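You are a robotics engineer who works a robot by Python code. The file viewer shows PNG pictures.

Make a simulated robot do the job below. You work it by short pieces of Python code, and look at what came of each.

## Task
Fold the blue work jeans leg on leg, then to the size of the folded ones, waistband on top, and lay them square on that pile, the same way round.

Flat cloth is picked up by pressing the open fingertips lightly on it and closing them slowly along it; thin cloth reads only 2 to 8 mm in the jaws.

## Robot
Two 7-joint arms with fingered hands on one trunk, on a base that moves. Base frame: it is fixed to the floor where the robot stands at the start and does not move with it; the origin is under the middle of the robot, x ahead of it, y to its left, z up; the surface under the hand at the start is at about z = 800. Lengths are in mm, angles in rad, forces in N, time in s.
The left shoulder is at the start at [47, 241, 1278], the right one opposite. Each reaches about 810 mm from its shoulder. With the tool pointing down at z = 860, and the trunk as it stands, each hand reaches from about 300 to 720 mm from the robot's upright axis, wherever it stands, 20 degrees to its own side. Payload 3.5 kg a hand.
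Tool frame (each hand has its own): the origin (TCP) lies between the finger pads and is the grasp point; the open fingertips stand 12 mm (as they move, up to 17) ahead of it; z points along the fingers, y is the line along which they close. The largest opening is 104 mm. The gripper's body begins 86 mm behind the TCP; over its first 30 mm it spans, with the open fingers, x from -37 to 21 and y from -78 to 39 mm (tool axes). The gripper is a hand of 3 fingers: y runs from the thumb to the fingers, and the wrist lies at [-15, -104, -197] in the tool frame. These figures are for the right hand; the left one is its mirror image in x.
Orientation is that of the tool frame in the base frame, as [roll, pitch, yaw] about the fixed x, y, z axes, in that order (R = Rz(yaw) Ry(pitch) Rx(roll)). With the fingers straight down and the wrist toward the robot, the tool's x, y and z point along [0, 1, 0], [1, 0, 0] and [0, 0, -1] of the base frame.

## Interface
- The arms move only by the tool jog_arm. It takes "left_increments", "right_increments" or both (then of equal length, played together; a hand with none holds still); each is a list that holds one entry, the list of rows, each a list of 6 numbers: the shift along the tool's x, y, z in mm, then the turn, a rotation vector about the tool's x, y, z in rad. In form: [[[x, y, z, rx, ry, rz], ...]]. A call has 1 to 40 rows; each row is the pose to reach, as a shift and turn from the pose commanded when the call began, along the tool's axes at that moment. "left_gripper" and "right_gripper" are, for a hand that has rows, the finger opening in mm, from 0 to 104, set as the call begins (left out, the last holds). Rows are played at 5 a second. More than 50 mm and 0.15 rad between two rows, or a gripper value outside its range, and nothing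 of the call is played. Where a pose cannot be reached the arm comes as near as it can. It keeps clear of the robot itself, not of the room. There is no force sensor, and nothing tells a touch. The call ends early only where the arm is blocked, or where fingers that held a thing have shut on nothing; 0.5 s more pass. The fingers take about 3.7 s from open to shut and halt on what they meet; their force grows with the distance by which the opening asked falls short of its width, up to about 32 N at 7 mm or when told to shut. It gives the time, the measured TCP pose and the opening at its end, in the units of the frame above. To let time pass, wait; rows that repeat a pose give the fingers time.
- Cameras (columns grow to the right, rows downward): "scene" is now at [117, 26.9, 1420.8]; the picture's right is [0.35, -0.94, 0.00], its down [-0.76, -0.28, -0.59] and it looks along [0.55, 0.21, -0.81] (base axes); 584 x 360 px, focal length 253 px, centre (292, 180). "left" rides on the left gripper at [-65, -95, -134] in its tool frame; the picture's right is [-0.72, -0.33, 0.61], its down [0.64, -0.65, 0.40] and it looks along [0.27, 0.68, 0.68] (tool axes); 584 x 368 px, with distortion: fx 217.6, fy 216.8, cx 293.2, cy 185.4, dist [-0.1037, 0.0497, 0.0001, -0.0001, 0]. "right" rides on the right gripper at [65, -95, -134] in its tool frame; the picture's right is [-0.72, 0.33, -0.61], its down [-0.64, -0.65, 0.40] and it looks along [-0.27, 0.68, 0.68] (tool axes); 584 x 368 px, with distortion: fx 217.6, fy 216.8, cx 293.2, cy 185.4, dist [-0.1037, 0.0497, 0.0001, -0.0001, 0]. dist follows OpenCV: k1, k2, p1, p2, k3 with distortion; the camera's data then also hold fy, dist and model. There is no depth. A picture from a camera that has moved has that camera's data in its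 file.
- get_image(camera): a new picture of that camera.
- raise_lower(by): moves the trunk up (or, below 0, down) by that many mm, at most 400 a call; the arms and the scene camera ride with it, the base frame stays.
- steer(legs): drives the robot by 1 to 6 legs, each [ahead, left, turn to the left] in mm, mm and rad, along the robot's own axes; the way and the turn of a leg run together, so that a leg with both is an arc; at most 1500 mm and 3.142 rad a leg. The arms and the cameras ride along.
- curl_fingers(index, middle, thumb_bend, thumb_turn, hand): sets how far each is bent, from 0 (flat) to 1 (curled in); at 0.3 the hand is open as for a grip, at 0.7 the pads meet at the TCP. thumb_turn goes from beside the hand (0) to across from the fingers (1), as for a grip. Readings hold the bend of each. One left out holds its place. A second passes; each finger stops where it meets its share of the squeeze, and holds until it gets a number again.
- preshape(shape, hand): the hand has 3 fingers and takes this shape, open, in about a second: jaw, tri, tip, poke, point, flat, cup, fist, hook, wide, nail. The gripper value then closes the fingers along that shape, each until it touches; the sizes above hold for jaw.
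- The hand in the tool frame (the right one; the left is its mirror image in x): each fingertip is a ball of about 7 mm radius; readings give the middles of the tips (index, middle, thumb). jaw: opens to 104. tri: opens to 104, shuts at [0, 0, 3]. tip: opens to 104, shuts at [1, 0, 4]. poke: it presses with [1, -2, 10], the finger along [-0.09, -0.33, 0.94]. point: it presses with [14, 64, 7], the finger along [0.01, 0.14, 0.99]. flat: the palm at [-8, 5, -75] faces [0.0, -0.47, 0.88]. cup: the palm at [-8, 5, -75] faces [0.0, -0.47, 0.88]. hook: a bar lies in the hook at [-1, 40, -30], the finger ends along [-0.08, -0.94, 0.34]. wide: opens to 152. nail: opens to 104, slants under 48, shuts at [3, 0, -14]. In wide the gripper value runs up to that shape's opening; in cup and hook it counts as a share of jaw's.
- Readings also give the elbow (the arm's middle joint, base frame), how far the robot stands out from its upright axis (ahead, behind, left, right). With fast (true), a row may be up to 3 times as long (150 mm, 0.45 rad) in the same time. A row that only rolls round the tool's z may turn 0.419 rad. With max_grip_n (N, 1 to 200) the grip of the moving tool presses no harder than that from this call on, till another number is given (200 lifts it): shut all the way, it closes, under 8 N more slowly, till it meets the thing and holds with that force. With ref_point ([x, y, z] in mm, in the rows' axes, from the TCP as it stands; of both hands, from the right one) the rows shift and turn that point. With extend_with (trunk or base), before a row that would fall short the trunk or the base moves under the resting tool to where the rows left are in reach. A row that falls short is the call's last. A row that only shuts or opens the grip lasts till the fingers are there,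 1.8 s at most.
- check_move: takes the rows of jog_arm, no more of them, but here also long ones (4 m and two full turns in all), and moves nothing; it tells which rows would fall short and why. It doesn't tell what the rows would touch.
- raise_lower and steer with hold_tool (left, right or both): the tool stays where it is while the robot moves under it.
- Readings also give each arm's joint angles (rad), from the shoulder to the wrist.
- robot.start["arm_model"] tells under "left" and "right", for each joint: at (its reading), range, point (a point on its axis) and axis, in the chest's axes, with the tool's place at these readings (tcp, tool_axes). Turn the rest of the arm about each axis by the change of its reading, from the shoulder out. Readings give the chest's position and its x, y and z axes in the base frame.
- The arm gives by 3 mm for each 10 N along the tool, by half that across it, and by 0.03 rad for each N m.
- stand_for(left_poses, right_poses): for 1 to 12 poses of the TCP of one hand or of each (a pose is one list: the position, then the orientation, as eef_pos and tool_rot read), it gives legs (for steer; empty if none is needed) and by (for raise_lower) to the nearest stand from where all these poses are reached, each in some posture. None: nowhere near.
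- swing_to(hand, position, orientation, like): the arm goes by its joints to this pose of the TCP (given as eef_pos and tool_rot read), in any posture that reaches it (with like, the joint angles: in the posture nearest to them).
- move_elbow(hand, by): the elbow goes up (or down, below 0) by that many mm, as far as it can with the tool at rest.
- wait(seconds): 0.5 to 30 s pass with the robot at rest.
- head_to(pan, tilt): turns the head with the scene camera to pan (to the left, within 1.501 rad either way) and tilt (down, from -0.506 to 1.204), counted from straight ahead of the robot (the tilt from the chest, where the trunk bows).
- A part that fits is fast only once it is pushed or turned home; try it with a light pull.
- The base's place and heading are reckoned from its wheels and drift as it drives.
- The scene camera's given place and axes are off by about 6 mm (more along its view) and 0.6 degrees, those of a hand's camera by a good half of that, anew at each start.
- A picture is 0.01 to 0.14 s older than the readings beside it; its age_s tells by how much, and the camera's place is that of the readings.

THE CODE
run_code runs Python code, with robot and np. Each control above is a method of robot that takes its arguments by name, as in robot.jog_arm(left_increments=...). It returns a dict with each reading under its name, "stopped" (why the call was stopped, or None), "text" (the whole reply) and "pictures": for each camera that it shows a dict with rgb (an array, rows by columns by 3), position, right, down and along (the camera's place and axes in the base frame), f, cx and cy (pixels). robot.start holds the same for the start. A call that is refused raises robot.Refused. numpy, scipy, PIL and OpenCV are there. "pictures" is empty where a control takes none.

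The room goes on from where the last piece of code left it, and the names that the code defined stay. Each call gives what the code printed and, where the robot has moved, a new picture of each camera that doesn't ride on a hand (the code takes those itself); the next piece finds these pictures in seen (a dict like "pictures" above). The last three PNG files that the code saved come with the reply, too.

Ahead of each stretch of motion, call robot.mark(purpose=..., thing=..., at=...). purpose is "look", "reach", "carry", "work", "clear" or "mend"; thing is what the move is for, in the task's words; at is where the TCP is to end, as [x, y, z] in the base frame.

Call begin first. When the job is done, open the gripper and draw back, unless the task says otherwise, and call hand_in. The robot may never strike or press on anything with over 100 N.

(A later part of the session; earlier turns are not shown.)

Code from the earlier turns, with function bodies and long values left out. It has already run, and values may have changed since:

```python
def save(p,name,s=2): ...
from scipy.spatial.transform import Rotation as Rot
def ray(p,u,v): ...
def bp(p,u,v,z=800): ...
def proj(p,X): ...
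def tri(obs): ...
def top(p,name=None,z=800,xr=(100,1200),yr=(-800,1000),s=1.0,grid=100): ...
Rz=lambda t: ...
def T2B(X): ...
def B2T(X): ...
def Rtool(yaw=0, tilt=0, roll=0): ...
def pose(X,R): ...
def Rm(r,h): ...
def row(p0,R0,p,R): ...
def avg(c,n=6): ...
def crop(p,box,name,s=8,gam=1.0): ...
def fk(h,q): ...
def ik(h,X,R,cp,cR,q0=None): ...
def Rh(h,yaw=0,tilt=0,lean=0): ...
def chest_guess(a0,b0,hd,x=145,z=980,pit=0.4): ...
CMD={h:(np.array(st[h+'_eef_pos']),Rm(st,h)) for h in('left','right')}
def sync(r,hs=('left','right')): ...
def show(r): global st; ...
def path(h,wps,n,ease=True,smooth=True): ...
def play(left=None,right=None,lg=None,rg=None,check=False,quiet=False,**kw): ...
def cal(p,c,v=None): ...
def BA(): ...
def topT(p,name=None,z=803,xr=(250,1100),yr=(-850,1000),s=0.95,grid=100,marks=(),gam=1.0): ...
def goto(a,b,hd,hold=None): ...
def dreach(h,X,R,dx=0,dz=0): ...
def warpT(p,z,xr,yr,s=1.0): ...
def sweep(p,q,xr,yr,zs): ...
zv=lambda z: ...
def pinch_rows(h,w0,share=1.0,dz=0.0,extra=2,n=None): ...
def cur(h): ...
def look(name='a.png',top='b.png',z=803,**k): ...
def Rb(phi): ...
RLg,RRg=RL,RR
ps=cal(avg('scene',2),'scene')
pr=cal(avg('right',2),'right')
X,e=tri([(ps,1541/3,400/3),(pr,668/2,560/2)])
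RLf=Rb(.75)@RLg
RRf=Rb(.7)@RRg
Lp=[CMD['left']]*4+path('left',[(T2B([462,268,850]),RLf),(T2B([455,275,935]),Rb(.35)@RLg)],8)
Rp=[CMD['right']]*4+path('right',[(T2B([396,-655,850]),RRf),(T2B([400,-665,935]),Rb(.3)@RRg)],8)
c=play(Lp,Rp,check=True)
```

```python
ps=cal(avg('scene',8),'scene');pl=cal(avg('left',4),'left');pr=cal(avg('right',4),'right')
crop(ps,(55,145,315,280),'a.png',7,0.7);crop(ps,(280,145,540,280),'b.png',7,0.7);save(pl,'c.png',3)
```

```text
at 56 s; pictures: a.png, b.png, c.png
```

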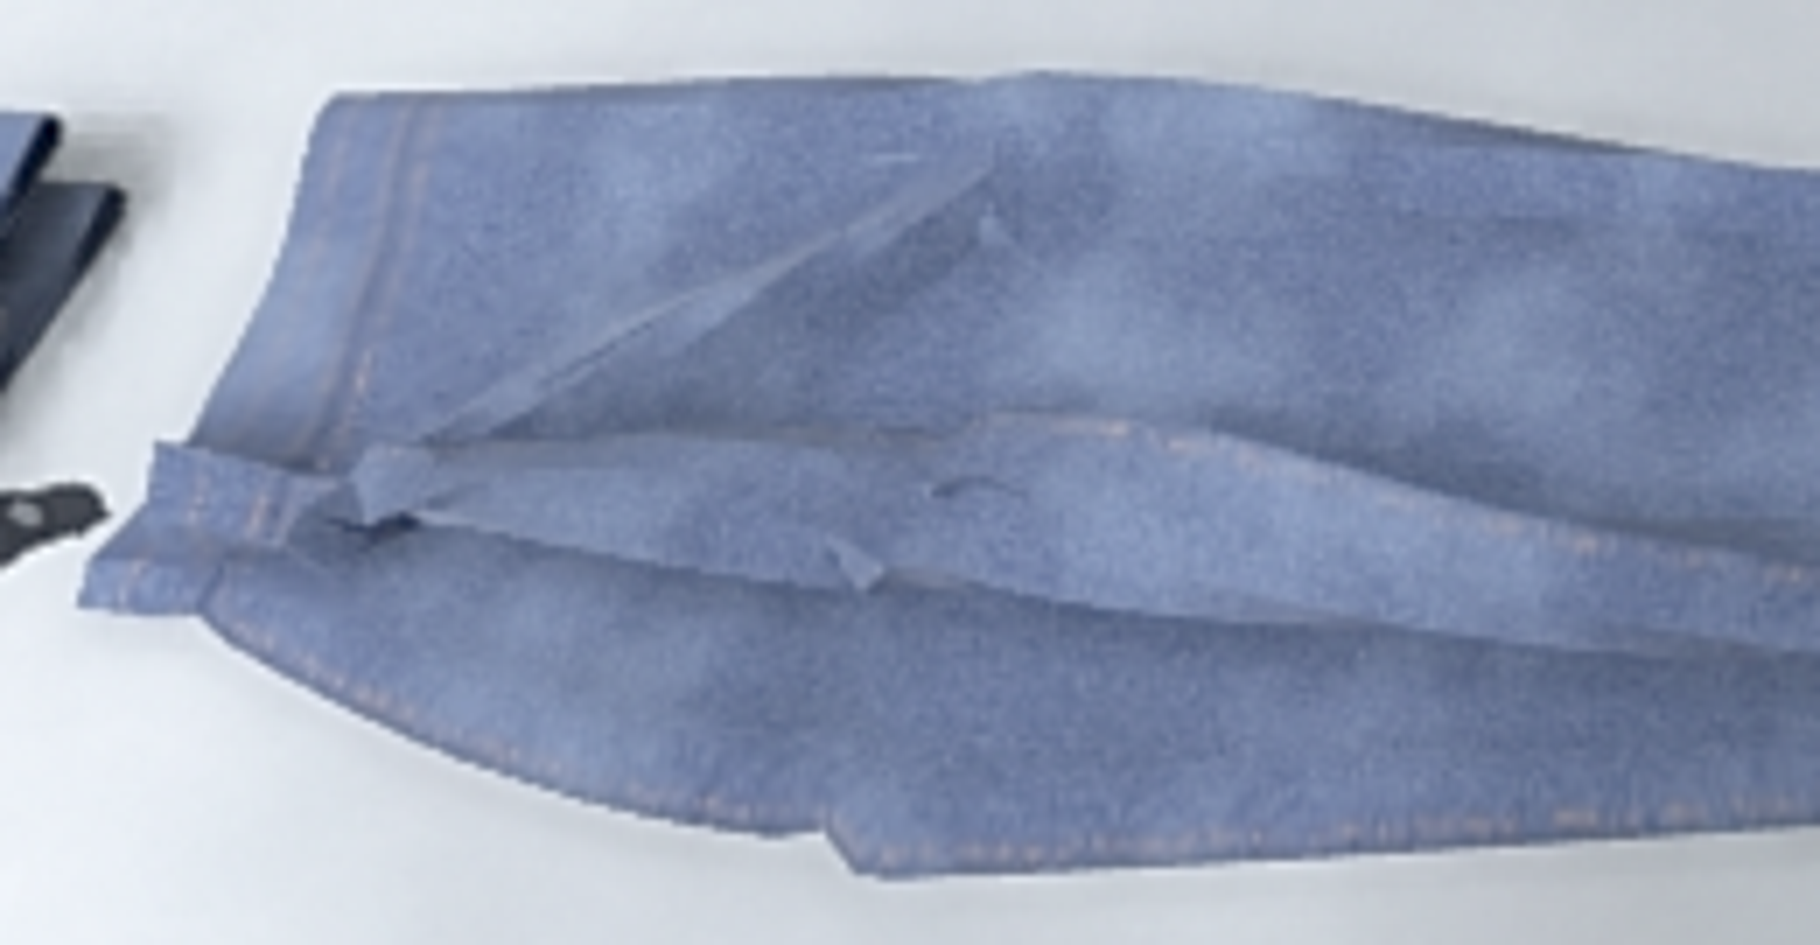

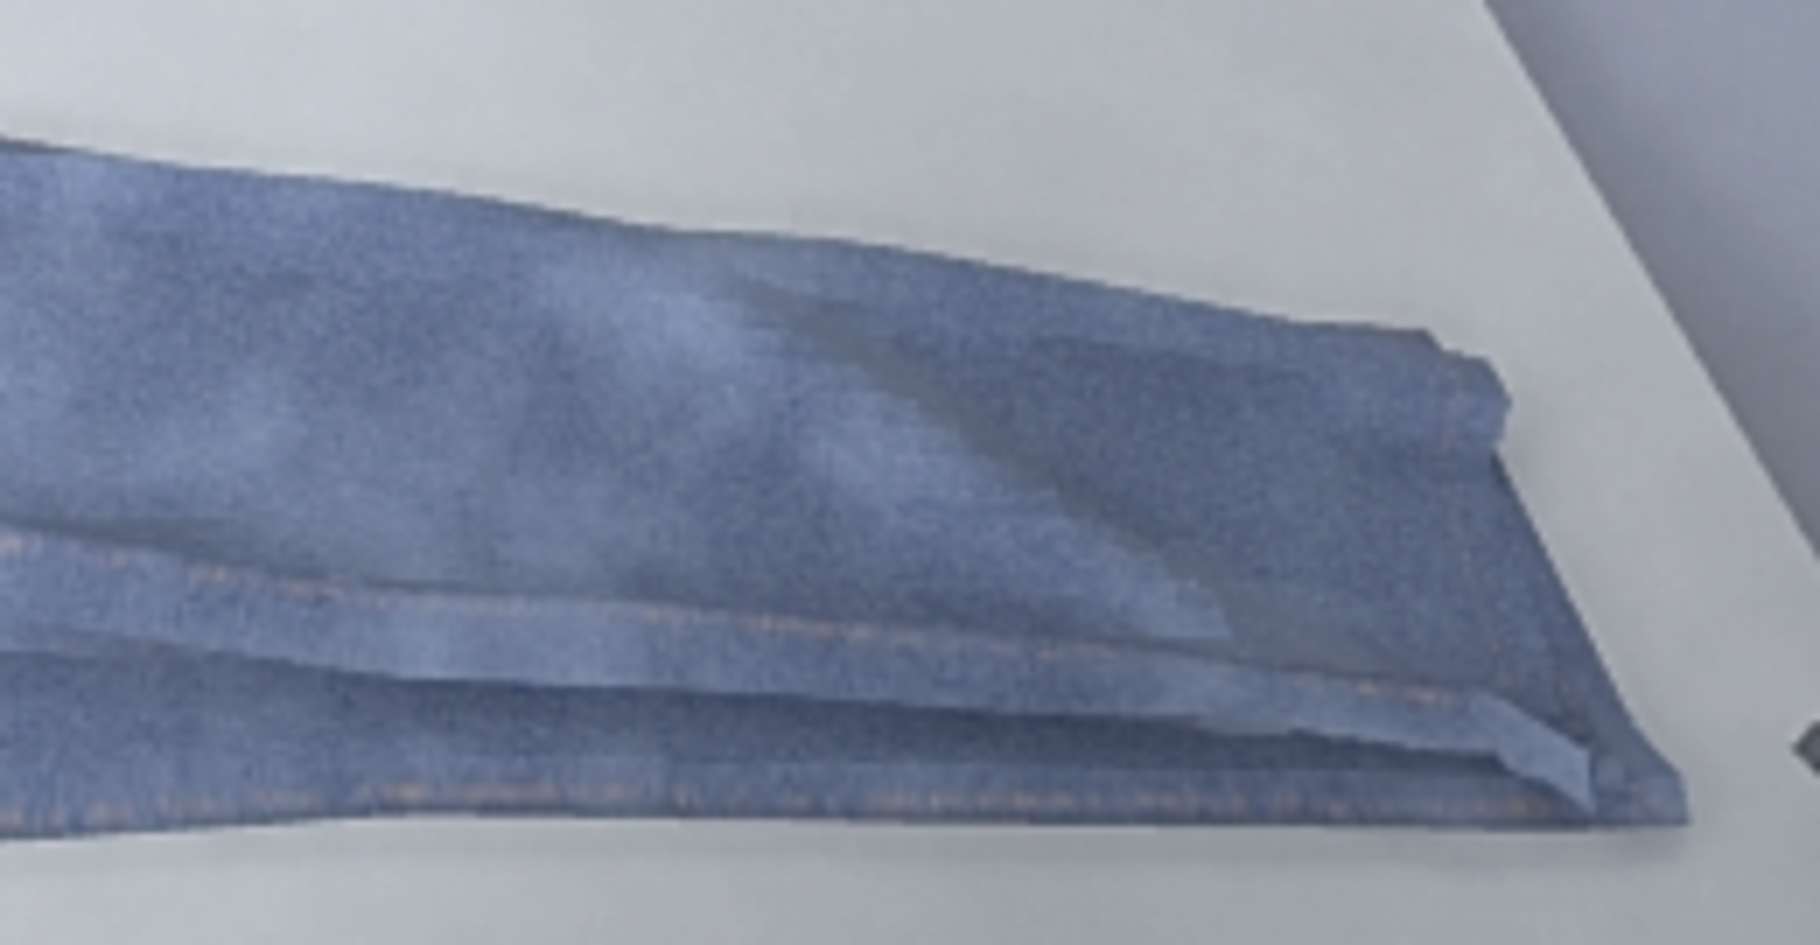

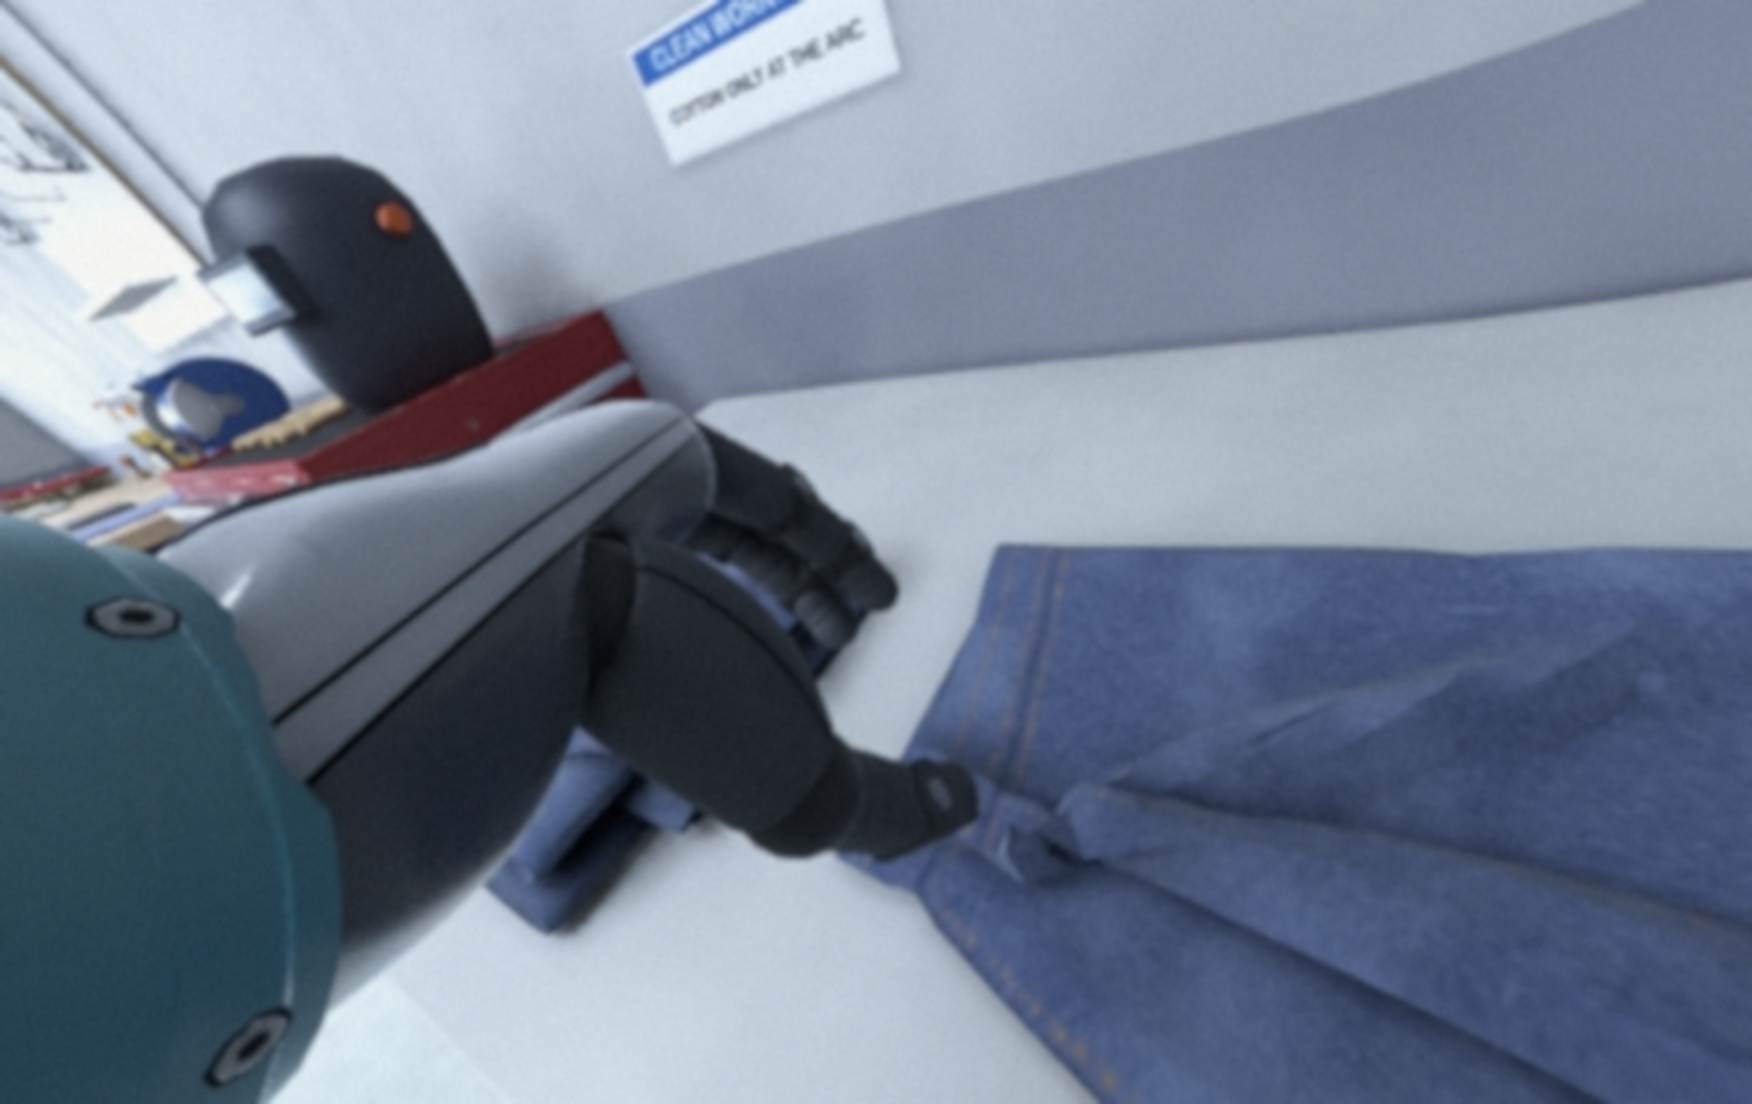

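```python
A_=lambda u,v:(55+u/7,145+v/7);B_=lambda u,v:(280+u/7,145+v/7)
def curve_tri(p,uv,q,poly,s):
    poly=np.array(poly,float)/s;best=None
    for z in np.arange(795,900,.5):
        X=bp(p,*uv,z);w=np.array(proj(q,X),float)
        d=min(np.linalg.norm(a+np.clip((w-a)@(b-a)/((b-a)@(b-a)),0,1)*(b-a)-w) for a,b in zip(poly[:-1],poly[1:]))
        if best is None or d<best[0]: best=(round(d,1),B2T(X).round())
    return best
print(B2T(tri([(ps,*A_(410,450)),(pl,1095/3,790/3)])[0]),B2T(tri([(ps,*A_(335,96)),(pl,1000/3,546/3)])[0]))
print(B2T(tri([(ps,*B_(1478,695)),(pr,465/2,562/2)])[0]),B2T(tri([(ps,*B_(1592,810)),(pr,528/2,603/2)])[0]),B2T(tri([(ps,*B_(1688,825)),(pr,582/2,584/2)])[0]))
for uv in((560,435),(750,428),(900,432)): print('seam',curve_tri(ps,A_(*uv),pl,[(1095,790),(1300,818),(1500,860),(1750,930)],3))
for uv in((520,535),(700,568),(850,592)): print('crease',curve_tri(ps,A_(*uv),pl,[(1095,862),(1300,950),(1600,1095)],3))
for uv in((700,615),(1000,642),(1300,682)): print('seam',curve_tri(ps,B_(*uv),pr,[(0,712),(160,665),(300,615),(440,570)],2))
for uv in((800,700),(1000,715),(1300,735)): print('crease',curve_tri(ps,B_(*uv),pr,[(130,735),(230,685),(330,645),(480,592)],2))
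save(pr,'a.png',3)
for z in (830,):
    print([B2T(bp(ps,*f(*uv),z)).round() for f,uv in((A_,(1000,415)),(A_,(1220,432)),(A_,(1580,540)),(B_,(380,592)))])
```

```text
[509.14 249.61 818.6 ] [673.71 354.76 811.66]
[ 436.41 -636.44  819.52] [ 401.93 -661.16  812.01] [ 402.87 -702.21  797.38]
seam (np.float64(0.0), array([505., 186., 836.]))
seam (np.float64(0.0), array([514., 128., 827.]))
seam (np.float64(2.3), array([522.,  83., 812.]))
crease (np.float64(0.2), array([488., 215., 795.]))
crease (np.float64(0.0), array([468., 137., 813.]))
crease (np.float64(79.7), array([468.,  92., 795.]))
seam (np.float64(428.0), array([ 468., -400.,  795.]))
seam (np.float64(4.4), array([ 459., -499.,  797.]))
seam (np.float64(0.0), array([ 417., -543.,  870.]))
crease (np.float64(352.5), array([ 438., -427.,  795.]))
crease (np.float64(9.1), array([ 434., -493.,  795.]))
crease (np.float64(0.0), array([ 400., -536.,  872.]))
[array([519.,  41., 830.]), array([514., -36., 830.]), array([ 475., -162.,  830.]), array([ 459., -284.,  830.])]
at 56 s; pictures: a.png
```

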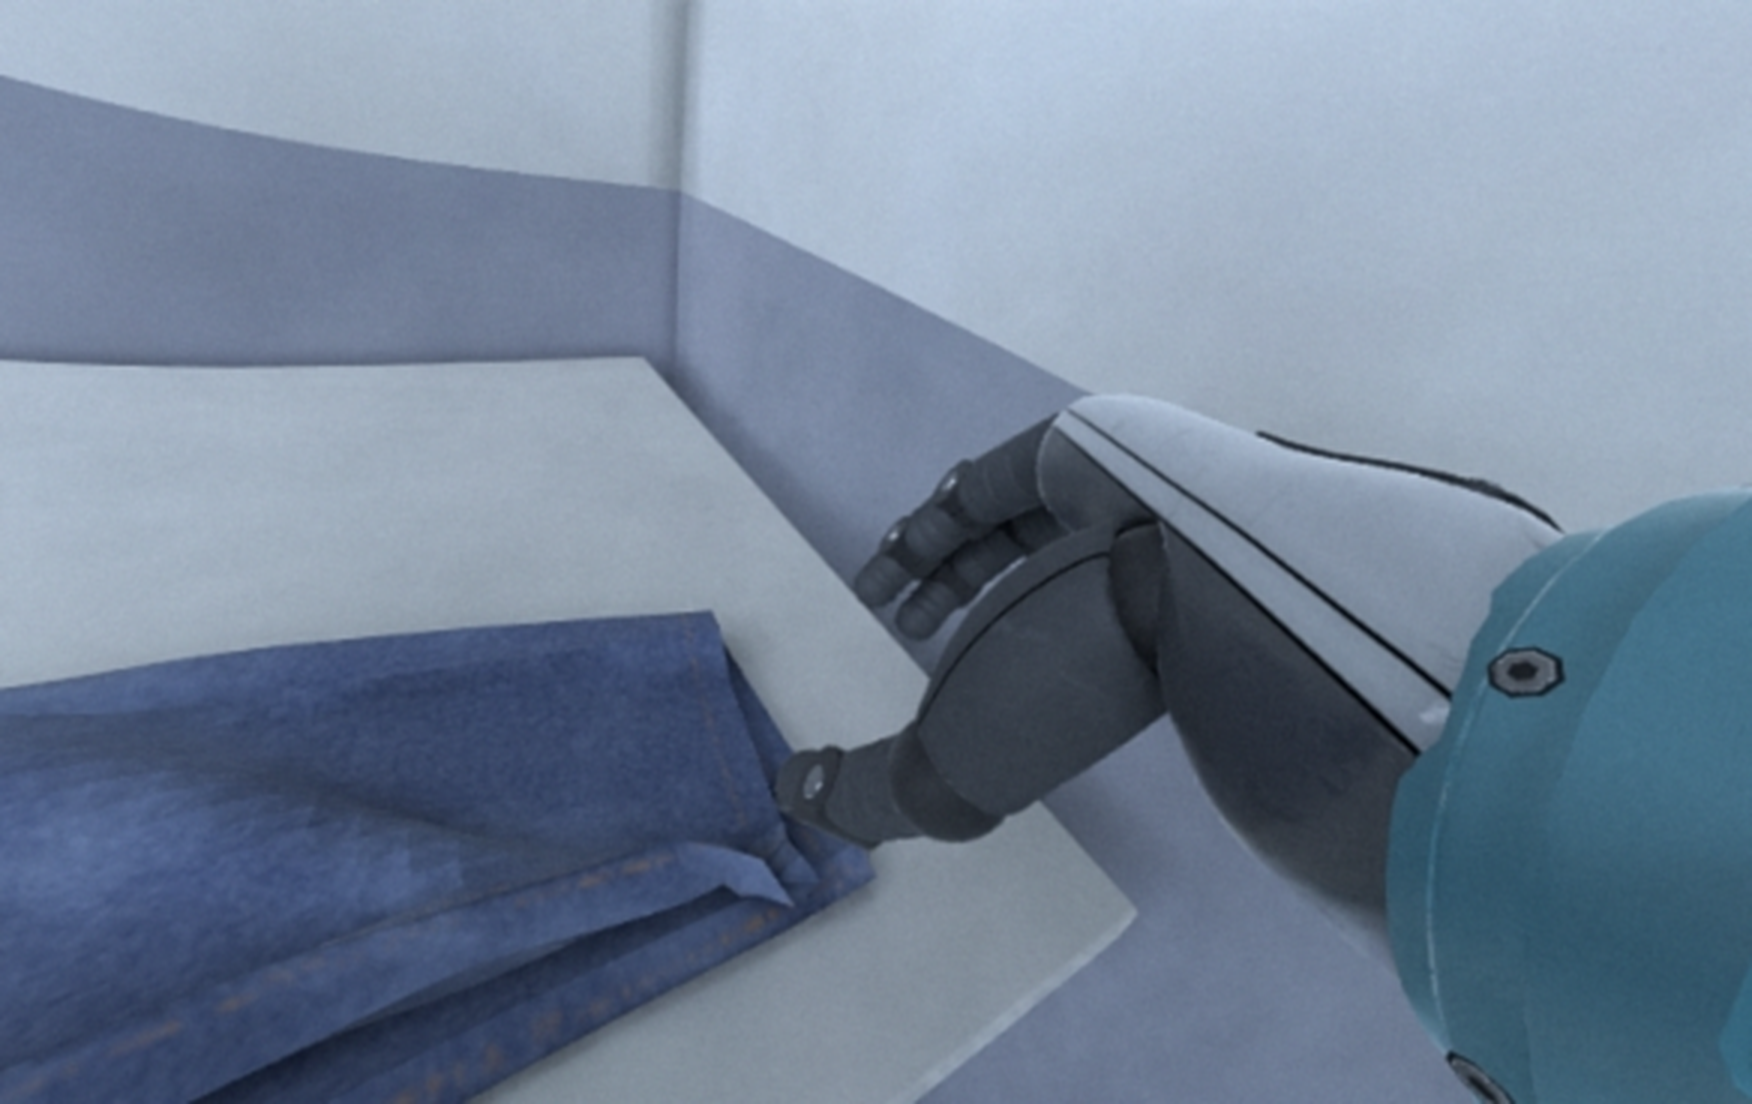

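```python
robot.mark(purpose='mend',thing='turned-up seam of the blue work jeans',at=[float(v) for v in T2B([497,20,827])])
r=goto(-15,-215,0.0,hold='both')
RSl=Rh('left',0,-0.1,0);RSr=Rh('right',0,-0.1,0)
Lp=path('left',[(T2B([490,90,905]),Rh('left',0.15,-0.05,0.05)),(T2B([497,25,862]),RSl)],10);Rp=path('right',[(T2B([432,-400,905]),Rh('right',0.15,-0.05,0.05)),(T2B([440,-310,862]),RSr)],10)
c=play(Lp,Rp,check=True)
if 'every row' in c['text']:
    r=play(Lp,Rp,lg=100,rg=100)
    p=look(top=None);save(avg('left',3),'b.png');save(avg('right',3),'c.png')
    print(r['left_fingertips'],r['right_fingertips'])
```

```text
t 59.4 stopped None
  left T [455.2 274.4 935.1] d_cmd [ 0.2 -0.6  0.1] rot err 0.005 w 49.9 elbowT [  46.  324. 1203.] q [-1.035, 1.492, 0.621, 2.009, 0.091, -0.688, 2.15]
  right T [ 399.4 -665.   934.9] d_cmd [-0.6  0.  -0.1] rot err 0.005 w 49.9 elbowT [ -51. -704. 1077.] q [-0.611, 0.906, 0.412, 2.272, 0.152, -0.852, 1.649]
  baseT [ -14.53 -219.25] hd 0.001 trunk [-323.0, 431.0] chestT [  24.67 -218.66 1229.4 ] pitch 0.110 out [510.0, 240.0, 600.0, 560.0]
every row is in reach
left fingertips at the last pose, as now bent (base frame): [[517.0, 117.0, 855.0], [514.0, 134.0, 855.0], [452.0, 111.0, 863.0]]
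right fingertips at the last pose, as now bent (base frame): [[520.0, -210.0, 855.0], [523.0, -227.0, 855.0], [458.0, -228.0, 863.0]]
Traceback (most recent call last):
  File "code30", line 8, in <module>
    r=play(Lp,Rp,lg=100,rg=100)
  File "code8", line 35, in play
    r=robot.jog_arm(**a,**kw)
Refused: row 5 steps farther than a row can; nothing moved
at 59 s; pictures: scene
```

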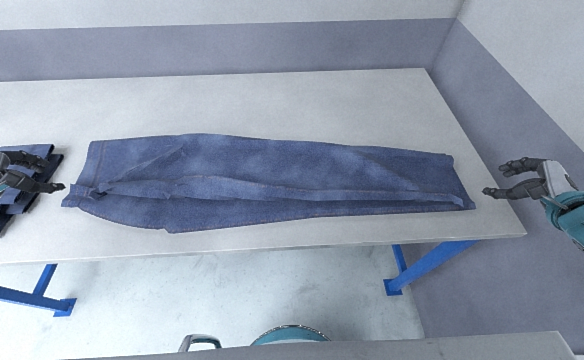

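```python
def paths(L=None,R=None,v=40,w=0.13,nmin=3,**k):
    for n in range(nmin,41):
        out=[path(h,W_,n,**k) if W_ else None for h,W_ in(('left',L),('right',R))];ok=True
        for h,o in zip(('left','right'),out):
            if o is None: continue
            s=[CMD[h]]+o
            for (p,A),(q,B) in zip(s[:-1],s[1:]):
                if np.linalg.norm(p-q)>v or Rot.from_matrix(A.T@B).magnitude()>w: ok=False
        if ok: return out
    raise Exception('too long')
def go(L=None,R=None,lg=None,rg=None,v=40,w=0.13,nmin=3,pre=0,post=0,dry=False,**kw):
    Lp,Rp=paths([(T2B(x),r) for x,r in L] if L else None,[(T2B(x),r) for x,r in R] if R else None,v,w,nmin)
    if Lp: Lp=[CMD['left']]*pre+Lp+[Lp[-1]]*post
    if Rp: Rp=[CMD['right']]*pre+Rp+[Rp[-1]]*post
    a={h+'_increments':[[[float(x) for x in row(*CMD[h],p,R)] for p,R in Q]] for h,Q in(('left',Lp),('right',Rp)) if Q}
    c=robot.check_move(**a)
    if dry or 'every row' not in c['text']:
        print(len(Lp or Rp),c['text'])
        if dry: return c
        raise Exception('not in reach')
    return play(Lp,Rp,lg,rg,**kw)
ps2=cal(avg('scene',8),'scene')
from scipy.ndimage import gaussian_filter
def heightmap(p,q,xr,yr,zs=np.arange(795,870,1.5),s=0.5,win=9):
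    sc=[]
    for z in zs:
        A=[warpT(k,z,xr,yr,s).mean(2) for k in(p,q)]
        A=[gaussian_filter(a,0.7)-gaussian_filter(a,5) for a in A]
        g=lambda a:gaussian_filter(a,(win*0.5,win*1.3))
        sc.append(g(A[0]*A[1])/np.sqrt(g(A[0]**2)*g(A[1]**2)+1e-6))
    sc=np.array(sc);return zs[sc.argmax(0)],sc.max(0)
H,Cc=heightmap(ps,ps2,(360,720),(-720,380))
np.set_printoptions(linewidth=220)
bs=list(range(340,-720,-60));print('a\\b',bs)
for a in range(700,360,-20): print(a,' '.join('%4d'%H[(720-a)//2,(380-b)//2] if Cc[(720-a)//2,(380-b)//2]>.7 else '   .' for b in bs))
topT(ps2,'a.png',z=803);
```

```text
a\b [340, 280, 220, 160, 100, 40, -20, -80, -140, -200, -260, -320, -380, -440, -500, -560, -620, -680]
700  820  820  822  825  826  831  829  819  813  802    .    .    .    .    .    .    .    .
680  829  828  826  826  828  835  834  829  825  819  813  805    .    .    .    .    .    .
660  826  828  826  825  828  834  829  826  826  826  831  825  816  804  798    .    .    .
640  828  828  829  832  823  834  834  828  826  829  840  835  831  819  814  808  798    .
620  820  834  826  822  823  823  816  817  831  831  838  835  834  822  823  823  814  801
600  795  841  822  822  825  819  816  816  816  825  840  835  829  819  825  828  826  814
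580  795  864  822  826  825  814  819  813  813  813  816  814  831  825  826  828  826  813
560  798  817  826  831  822  816  817  817  814  811  810  811  816  831  820  829  819  816
540  831  820  829  834  819  823  831  825  816  811  810  811  813  831  820  835  826  825
520    .  831  832  829  826  829  837  838  828  817  813  814  811  820  826  810  813  795
500    .  828  838  835  832  829  841  850  846  831  819  814  811  817  832  819  810  795
480    .  826  840  823  831  829  840  853  855  840  828  822  822  817  828  823  810  796
460  805  814  817  822  819  826  823  835  852  840  831  826  828  828  826  826  822  802
440  813  817  814  813  813  819  819  817  820  825  822  819  820  822  825  832  831  816
420  814  814  814  814  813  811  810  811  814  808  816  817  820  820  819  822  825  822
400  844  814  814  813  811  811  810  808  808  808  808  810  807  808  807  805  807  811
380  861  868  814  813  811  808  808  808  808  808  808  810  807  808  807  805  807  811
at 59 s; pictures: a.png
```

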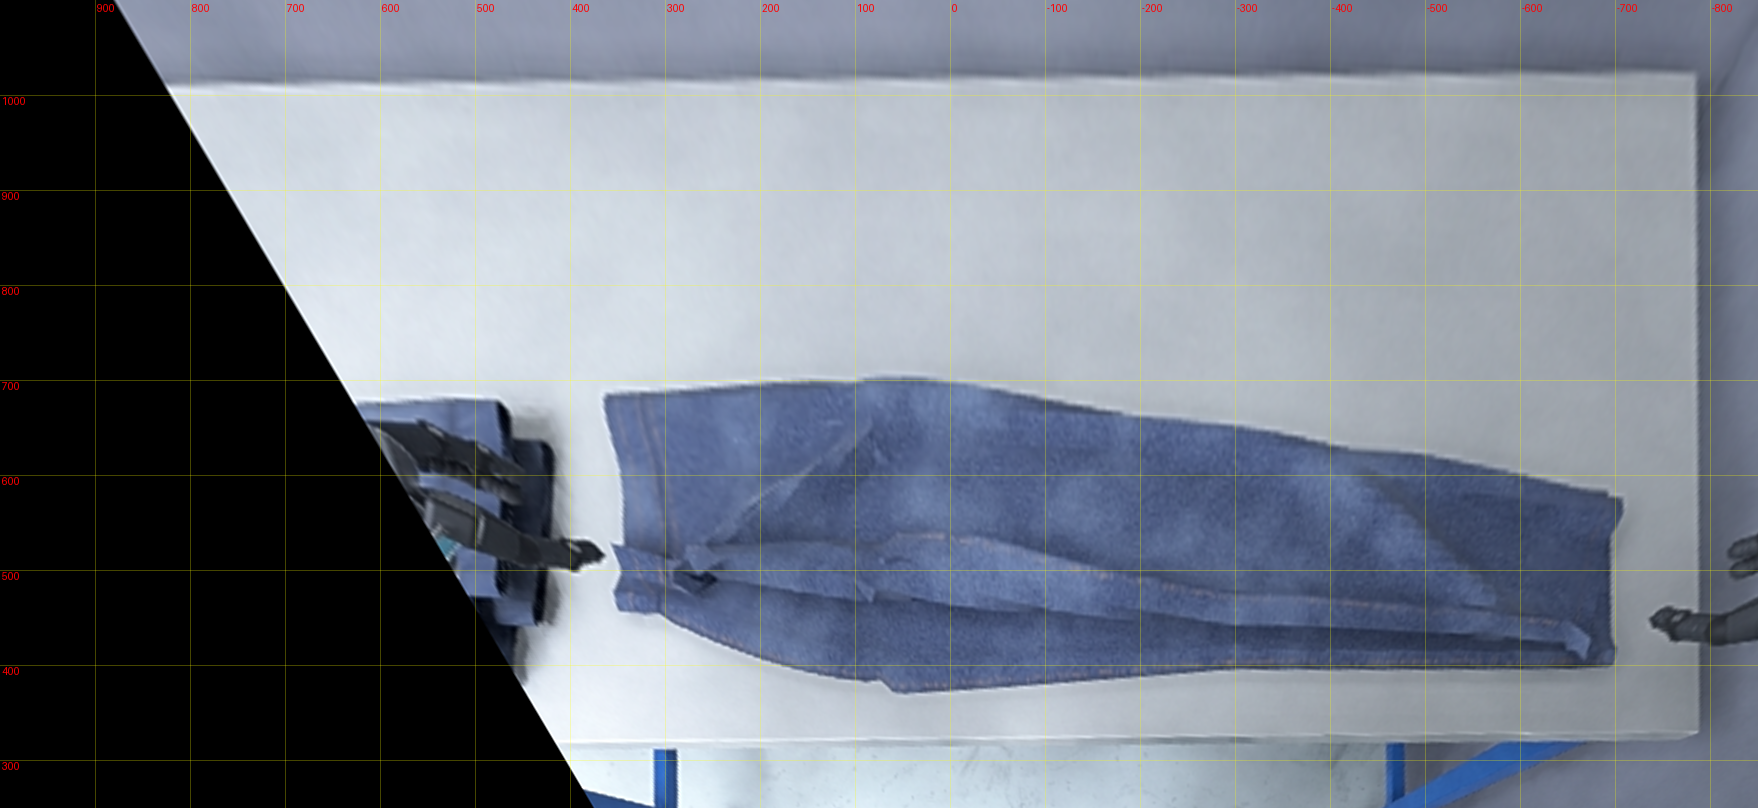

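```python
r=go([([492,90,905],Rh('left',0.15,-0.05,0.05)),([497,25,865],RSl),([496,25,829],RSl)],[([432,-400,905],Rh('right',0.15,-0.05,0.05)),([440,-310,865],RSr),([439,-310,827],RSr)],lg=100,rg=100)
print(r['left_fingertips'],r['right_fingertips'])
save(avg('left',3),'c.png')
r=go([([400,25,830],RSl),([352,25,829],RSl)],[([380,-310,828],RSr),([352,-310,828],RSr)],v=14)
p=look()
```

```text
t 63.8 stopped None
  left T [496.7  24.6 828.8] d_cmd [ 0.7 -0.4 -0.2] rot err 0.006 w 95.3 elbowT [ 186.  204. 1031.] q [0.656, 0.71, -0.792, 1.751, 0.504, -1.25, 0.757]
  right T [ 439.1 -309.2  827.7] d_cmd [0.1 0.8 0.7] rot err 0.006 w 96.4 elbowT [ 200. -552.  985.] q [0.621, 0.391, -0.948, 1.876, 0.197, -1.539, 0.988]
  baseT [ -14.63 -219.23] hd 0.001 trunk [-323.0, 431.0] chestT [  24.49 -218.53 1229.4 ] pitch 0.110 out [590.0, 240.0, 500.0, 400.0]
[[-5.6, 55.4, 4.1], [10.8, 56.8, 3.8], [-0.6, -57.7, 2.1]] [[6.9, 56.9, 2.9], [-11.0, 57.0, 4.1], [-0.4, -57.6, 1.5]]
t 66.9 stopped None
  left T [353.1  23.9 829.3] d_cmd [ 1.1 -1.1  0.3] rot err 0.007 w 95.5 elbowT [ 101.  261. 1049.] q [0.309, 0.976, -0.787, 2.278, 0.325, -1.314, 1.056]
  right T [ 352.  -309.5  828.6] d_cmd [-0.   0.5  0.6] rot err 0.007 w 96.6 elbowT [ 157. -572.  970.] q [0.466, 0.468, -1.026, 2.164, 0.068, -1.669, 1.103]
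  baseT [ -14.63 -219.23] hd 0.001 trunk [-323.0, 431.0] chestT [  24.29 -218.49 1229.5 ] pitch 0.109 out [450.0, 240.0, 550.0, 420.0]
at 67 s; pictures: scene, c.png, a.png, b.png
```

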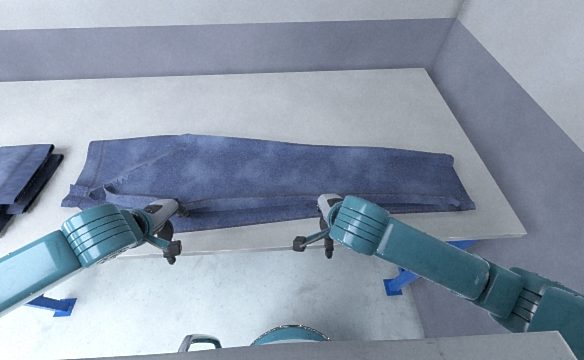

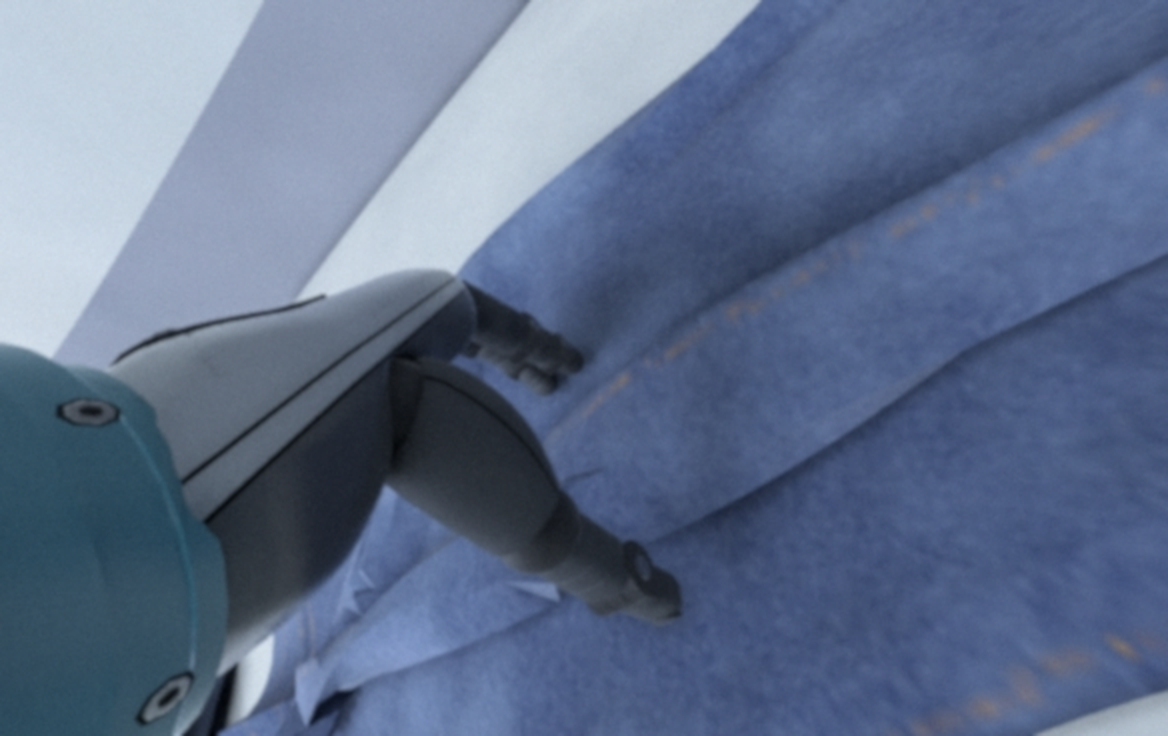

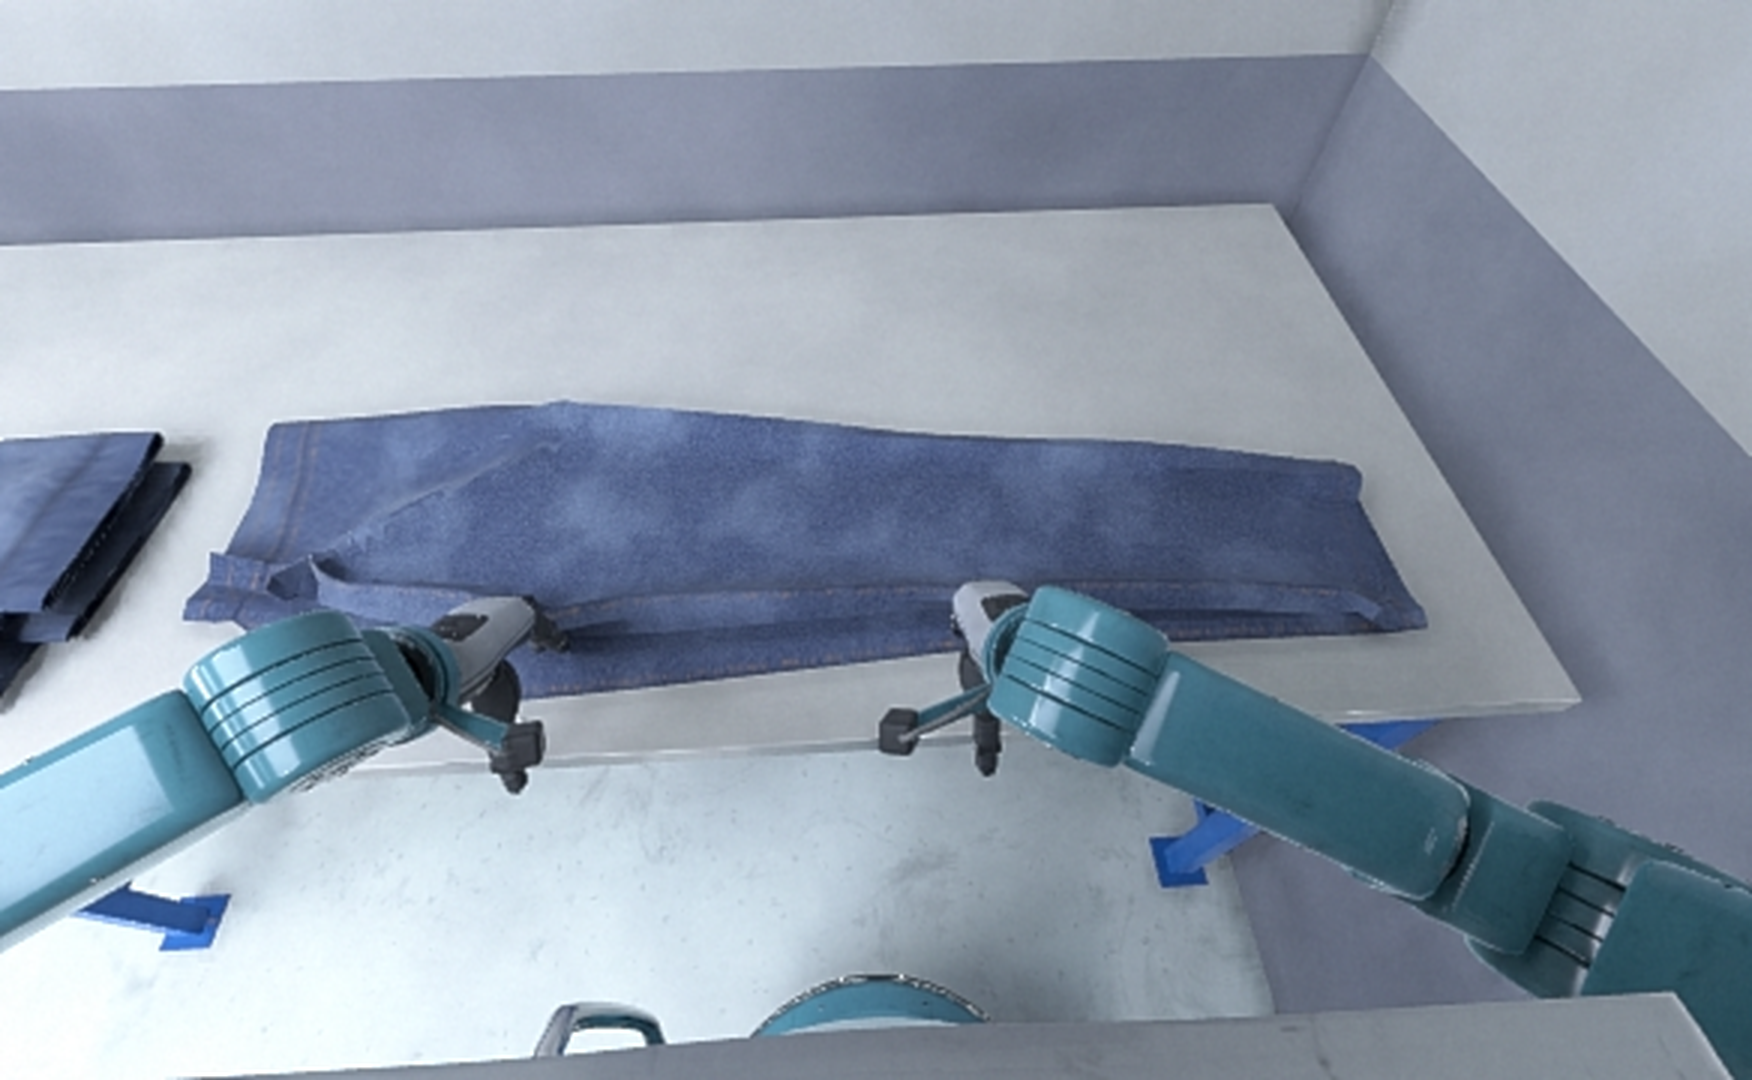

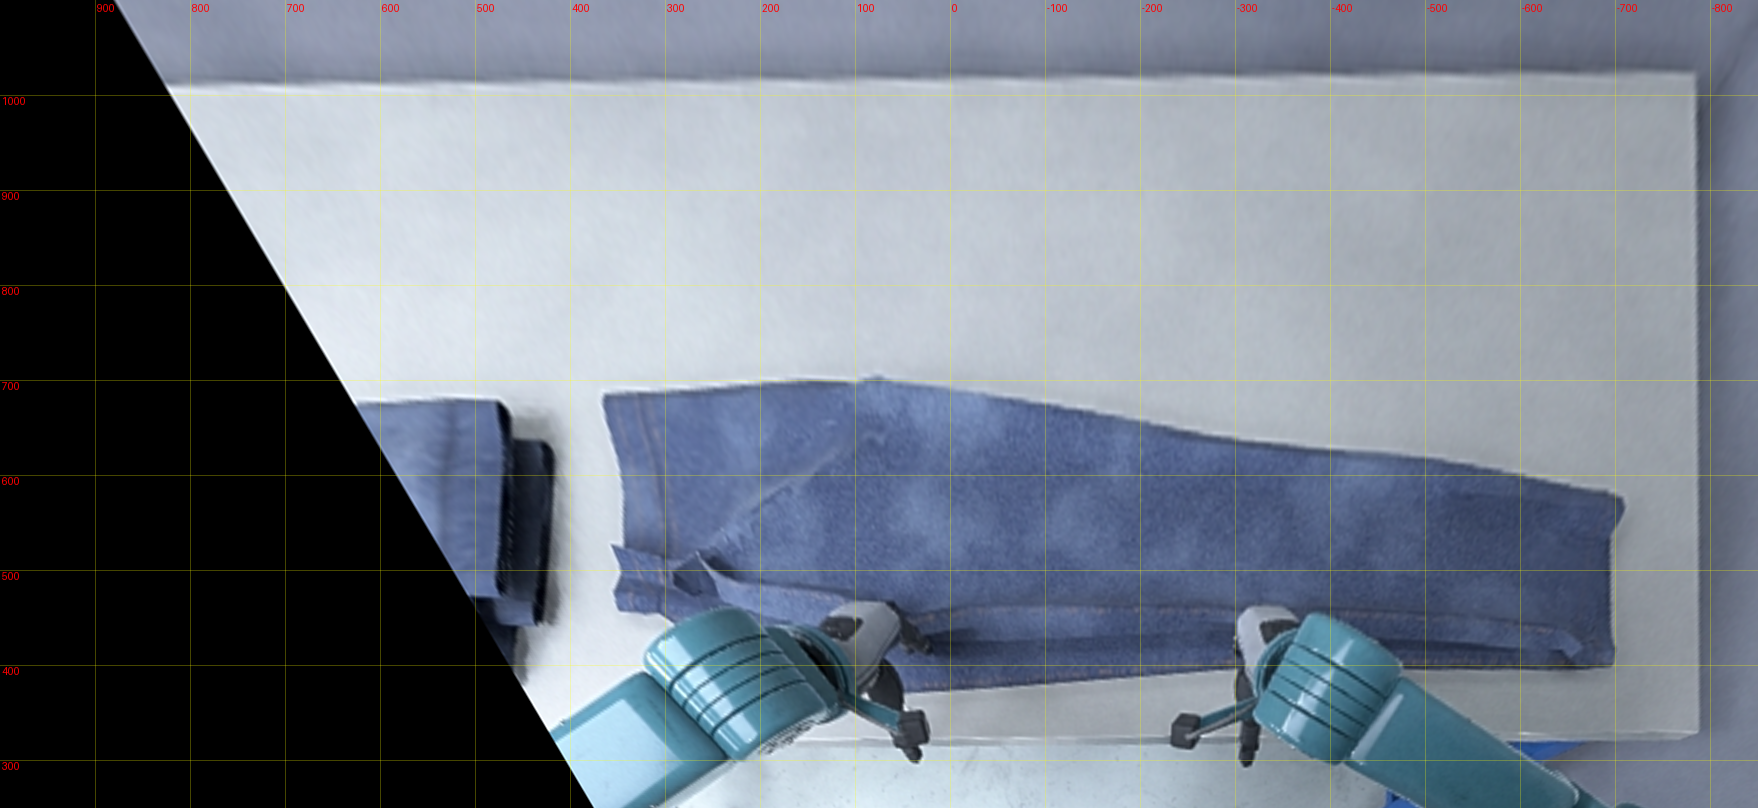

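```python
save(avg('left',4),'a.png',3);save(avg('right',4),'b.png',3);crop(avg('scene',8),(55,125,490,240),'c.png',4,0.7)
```

```text
at 67 s; pictures: a.png, b.png, c.png
```

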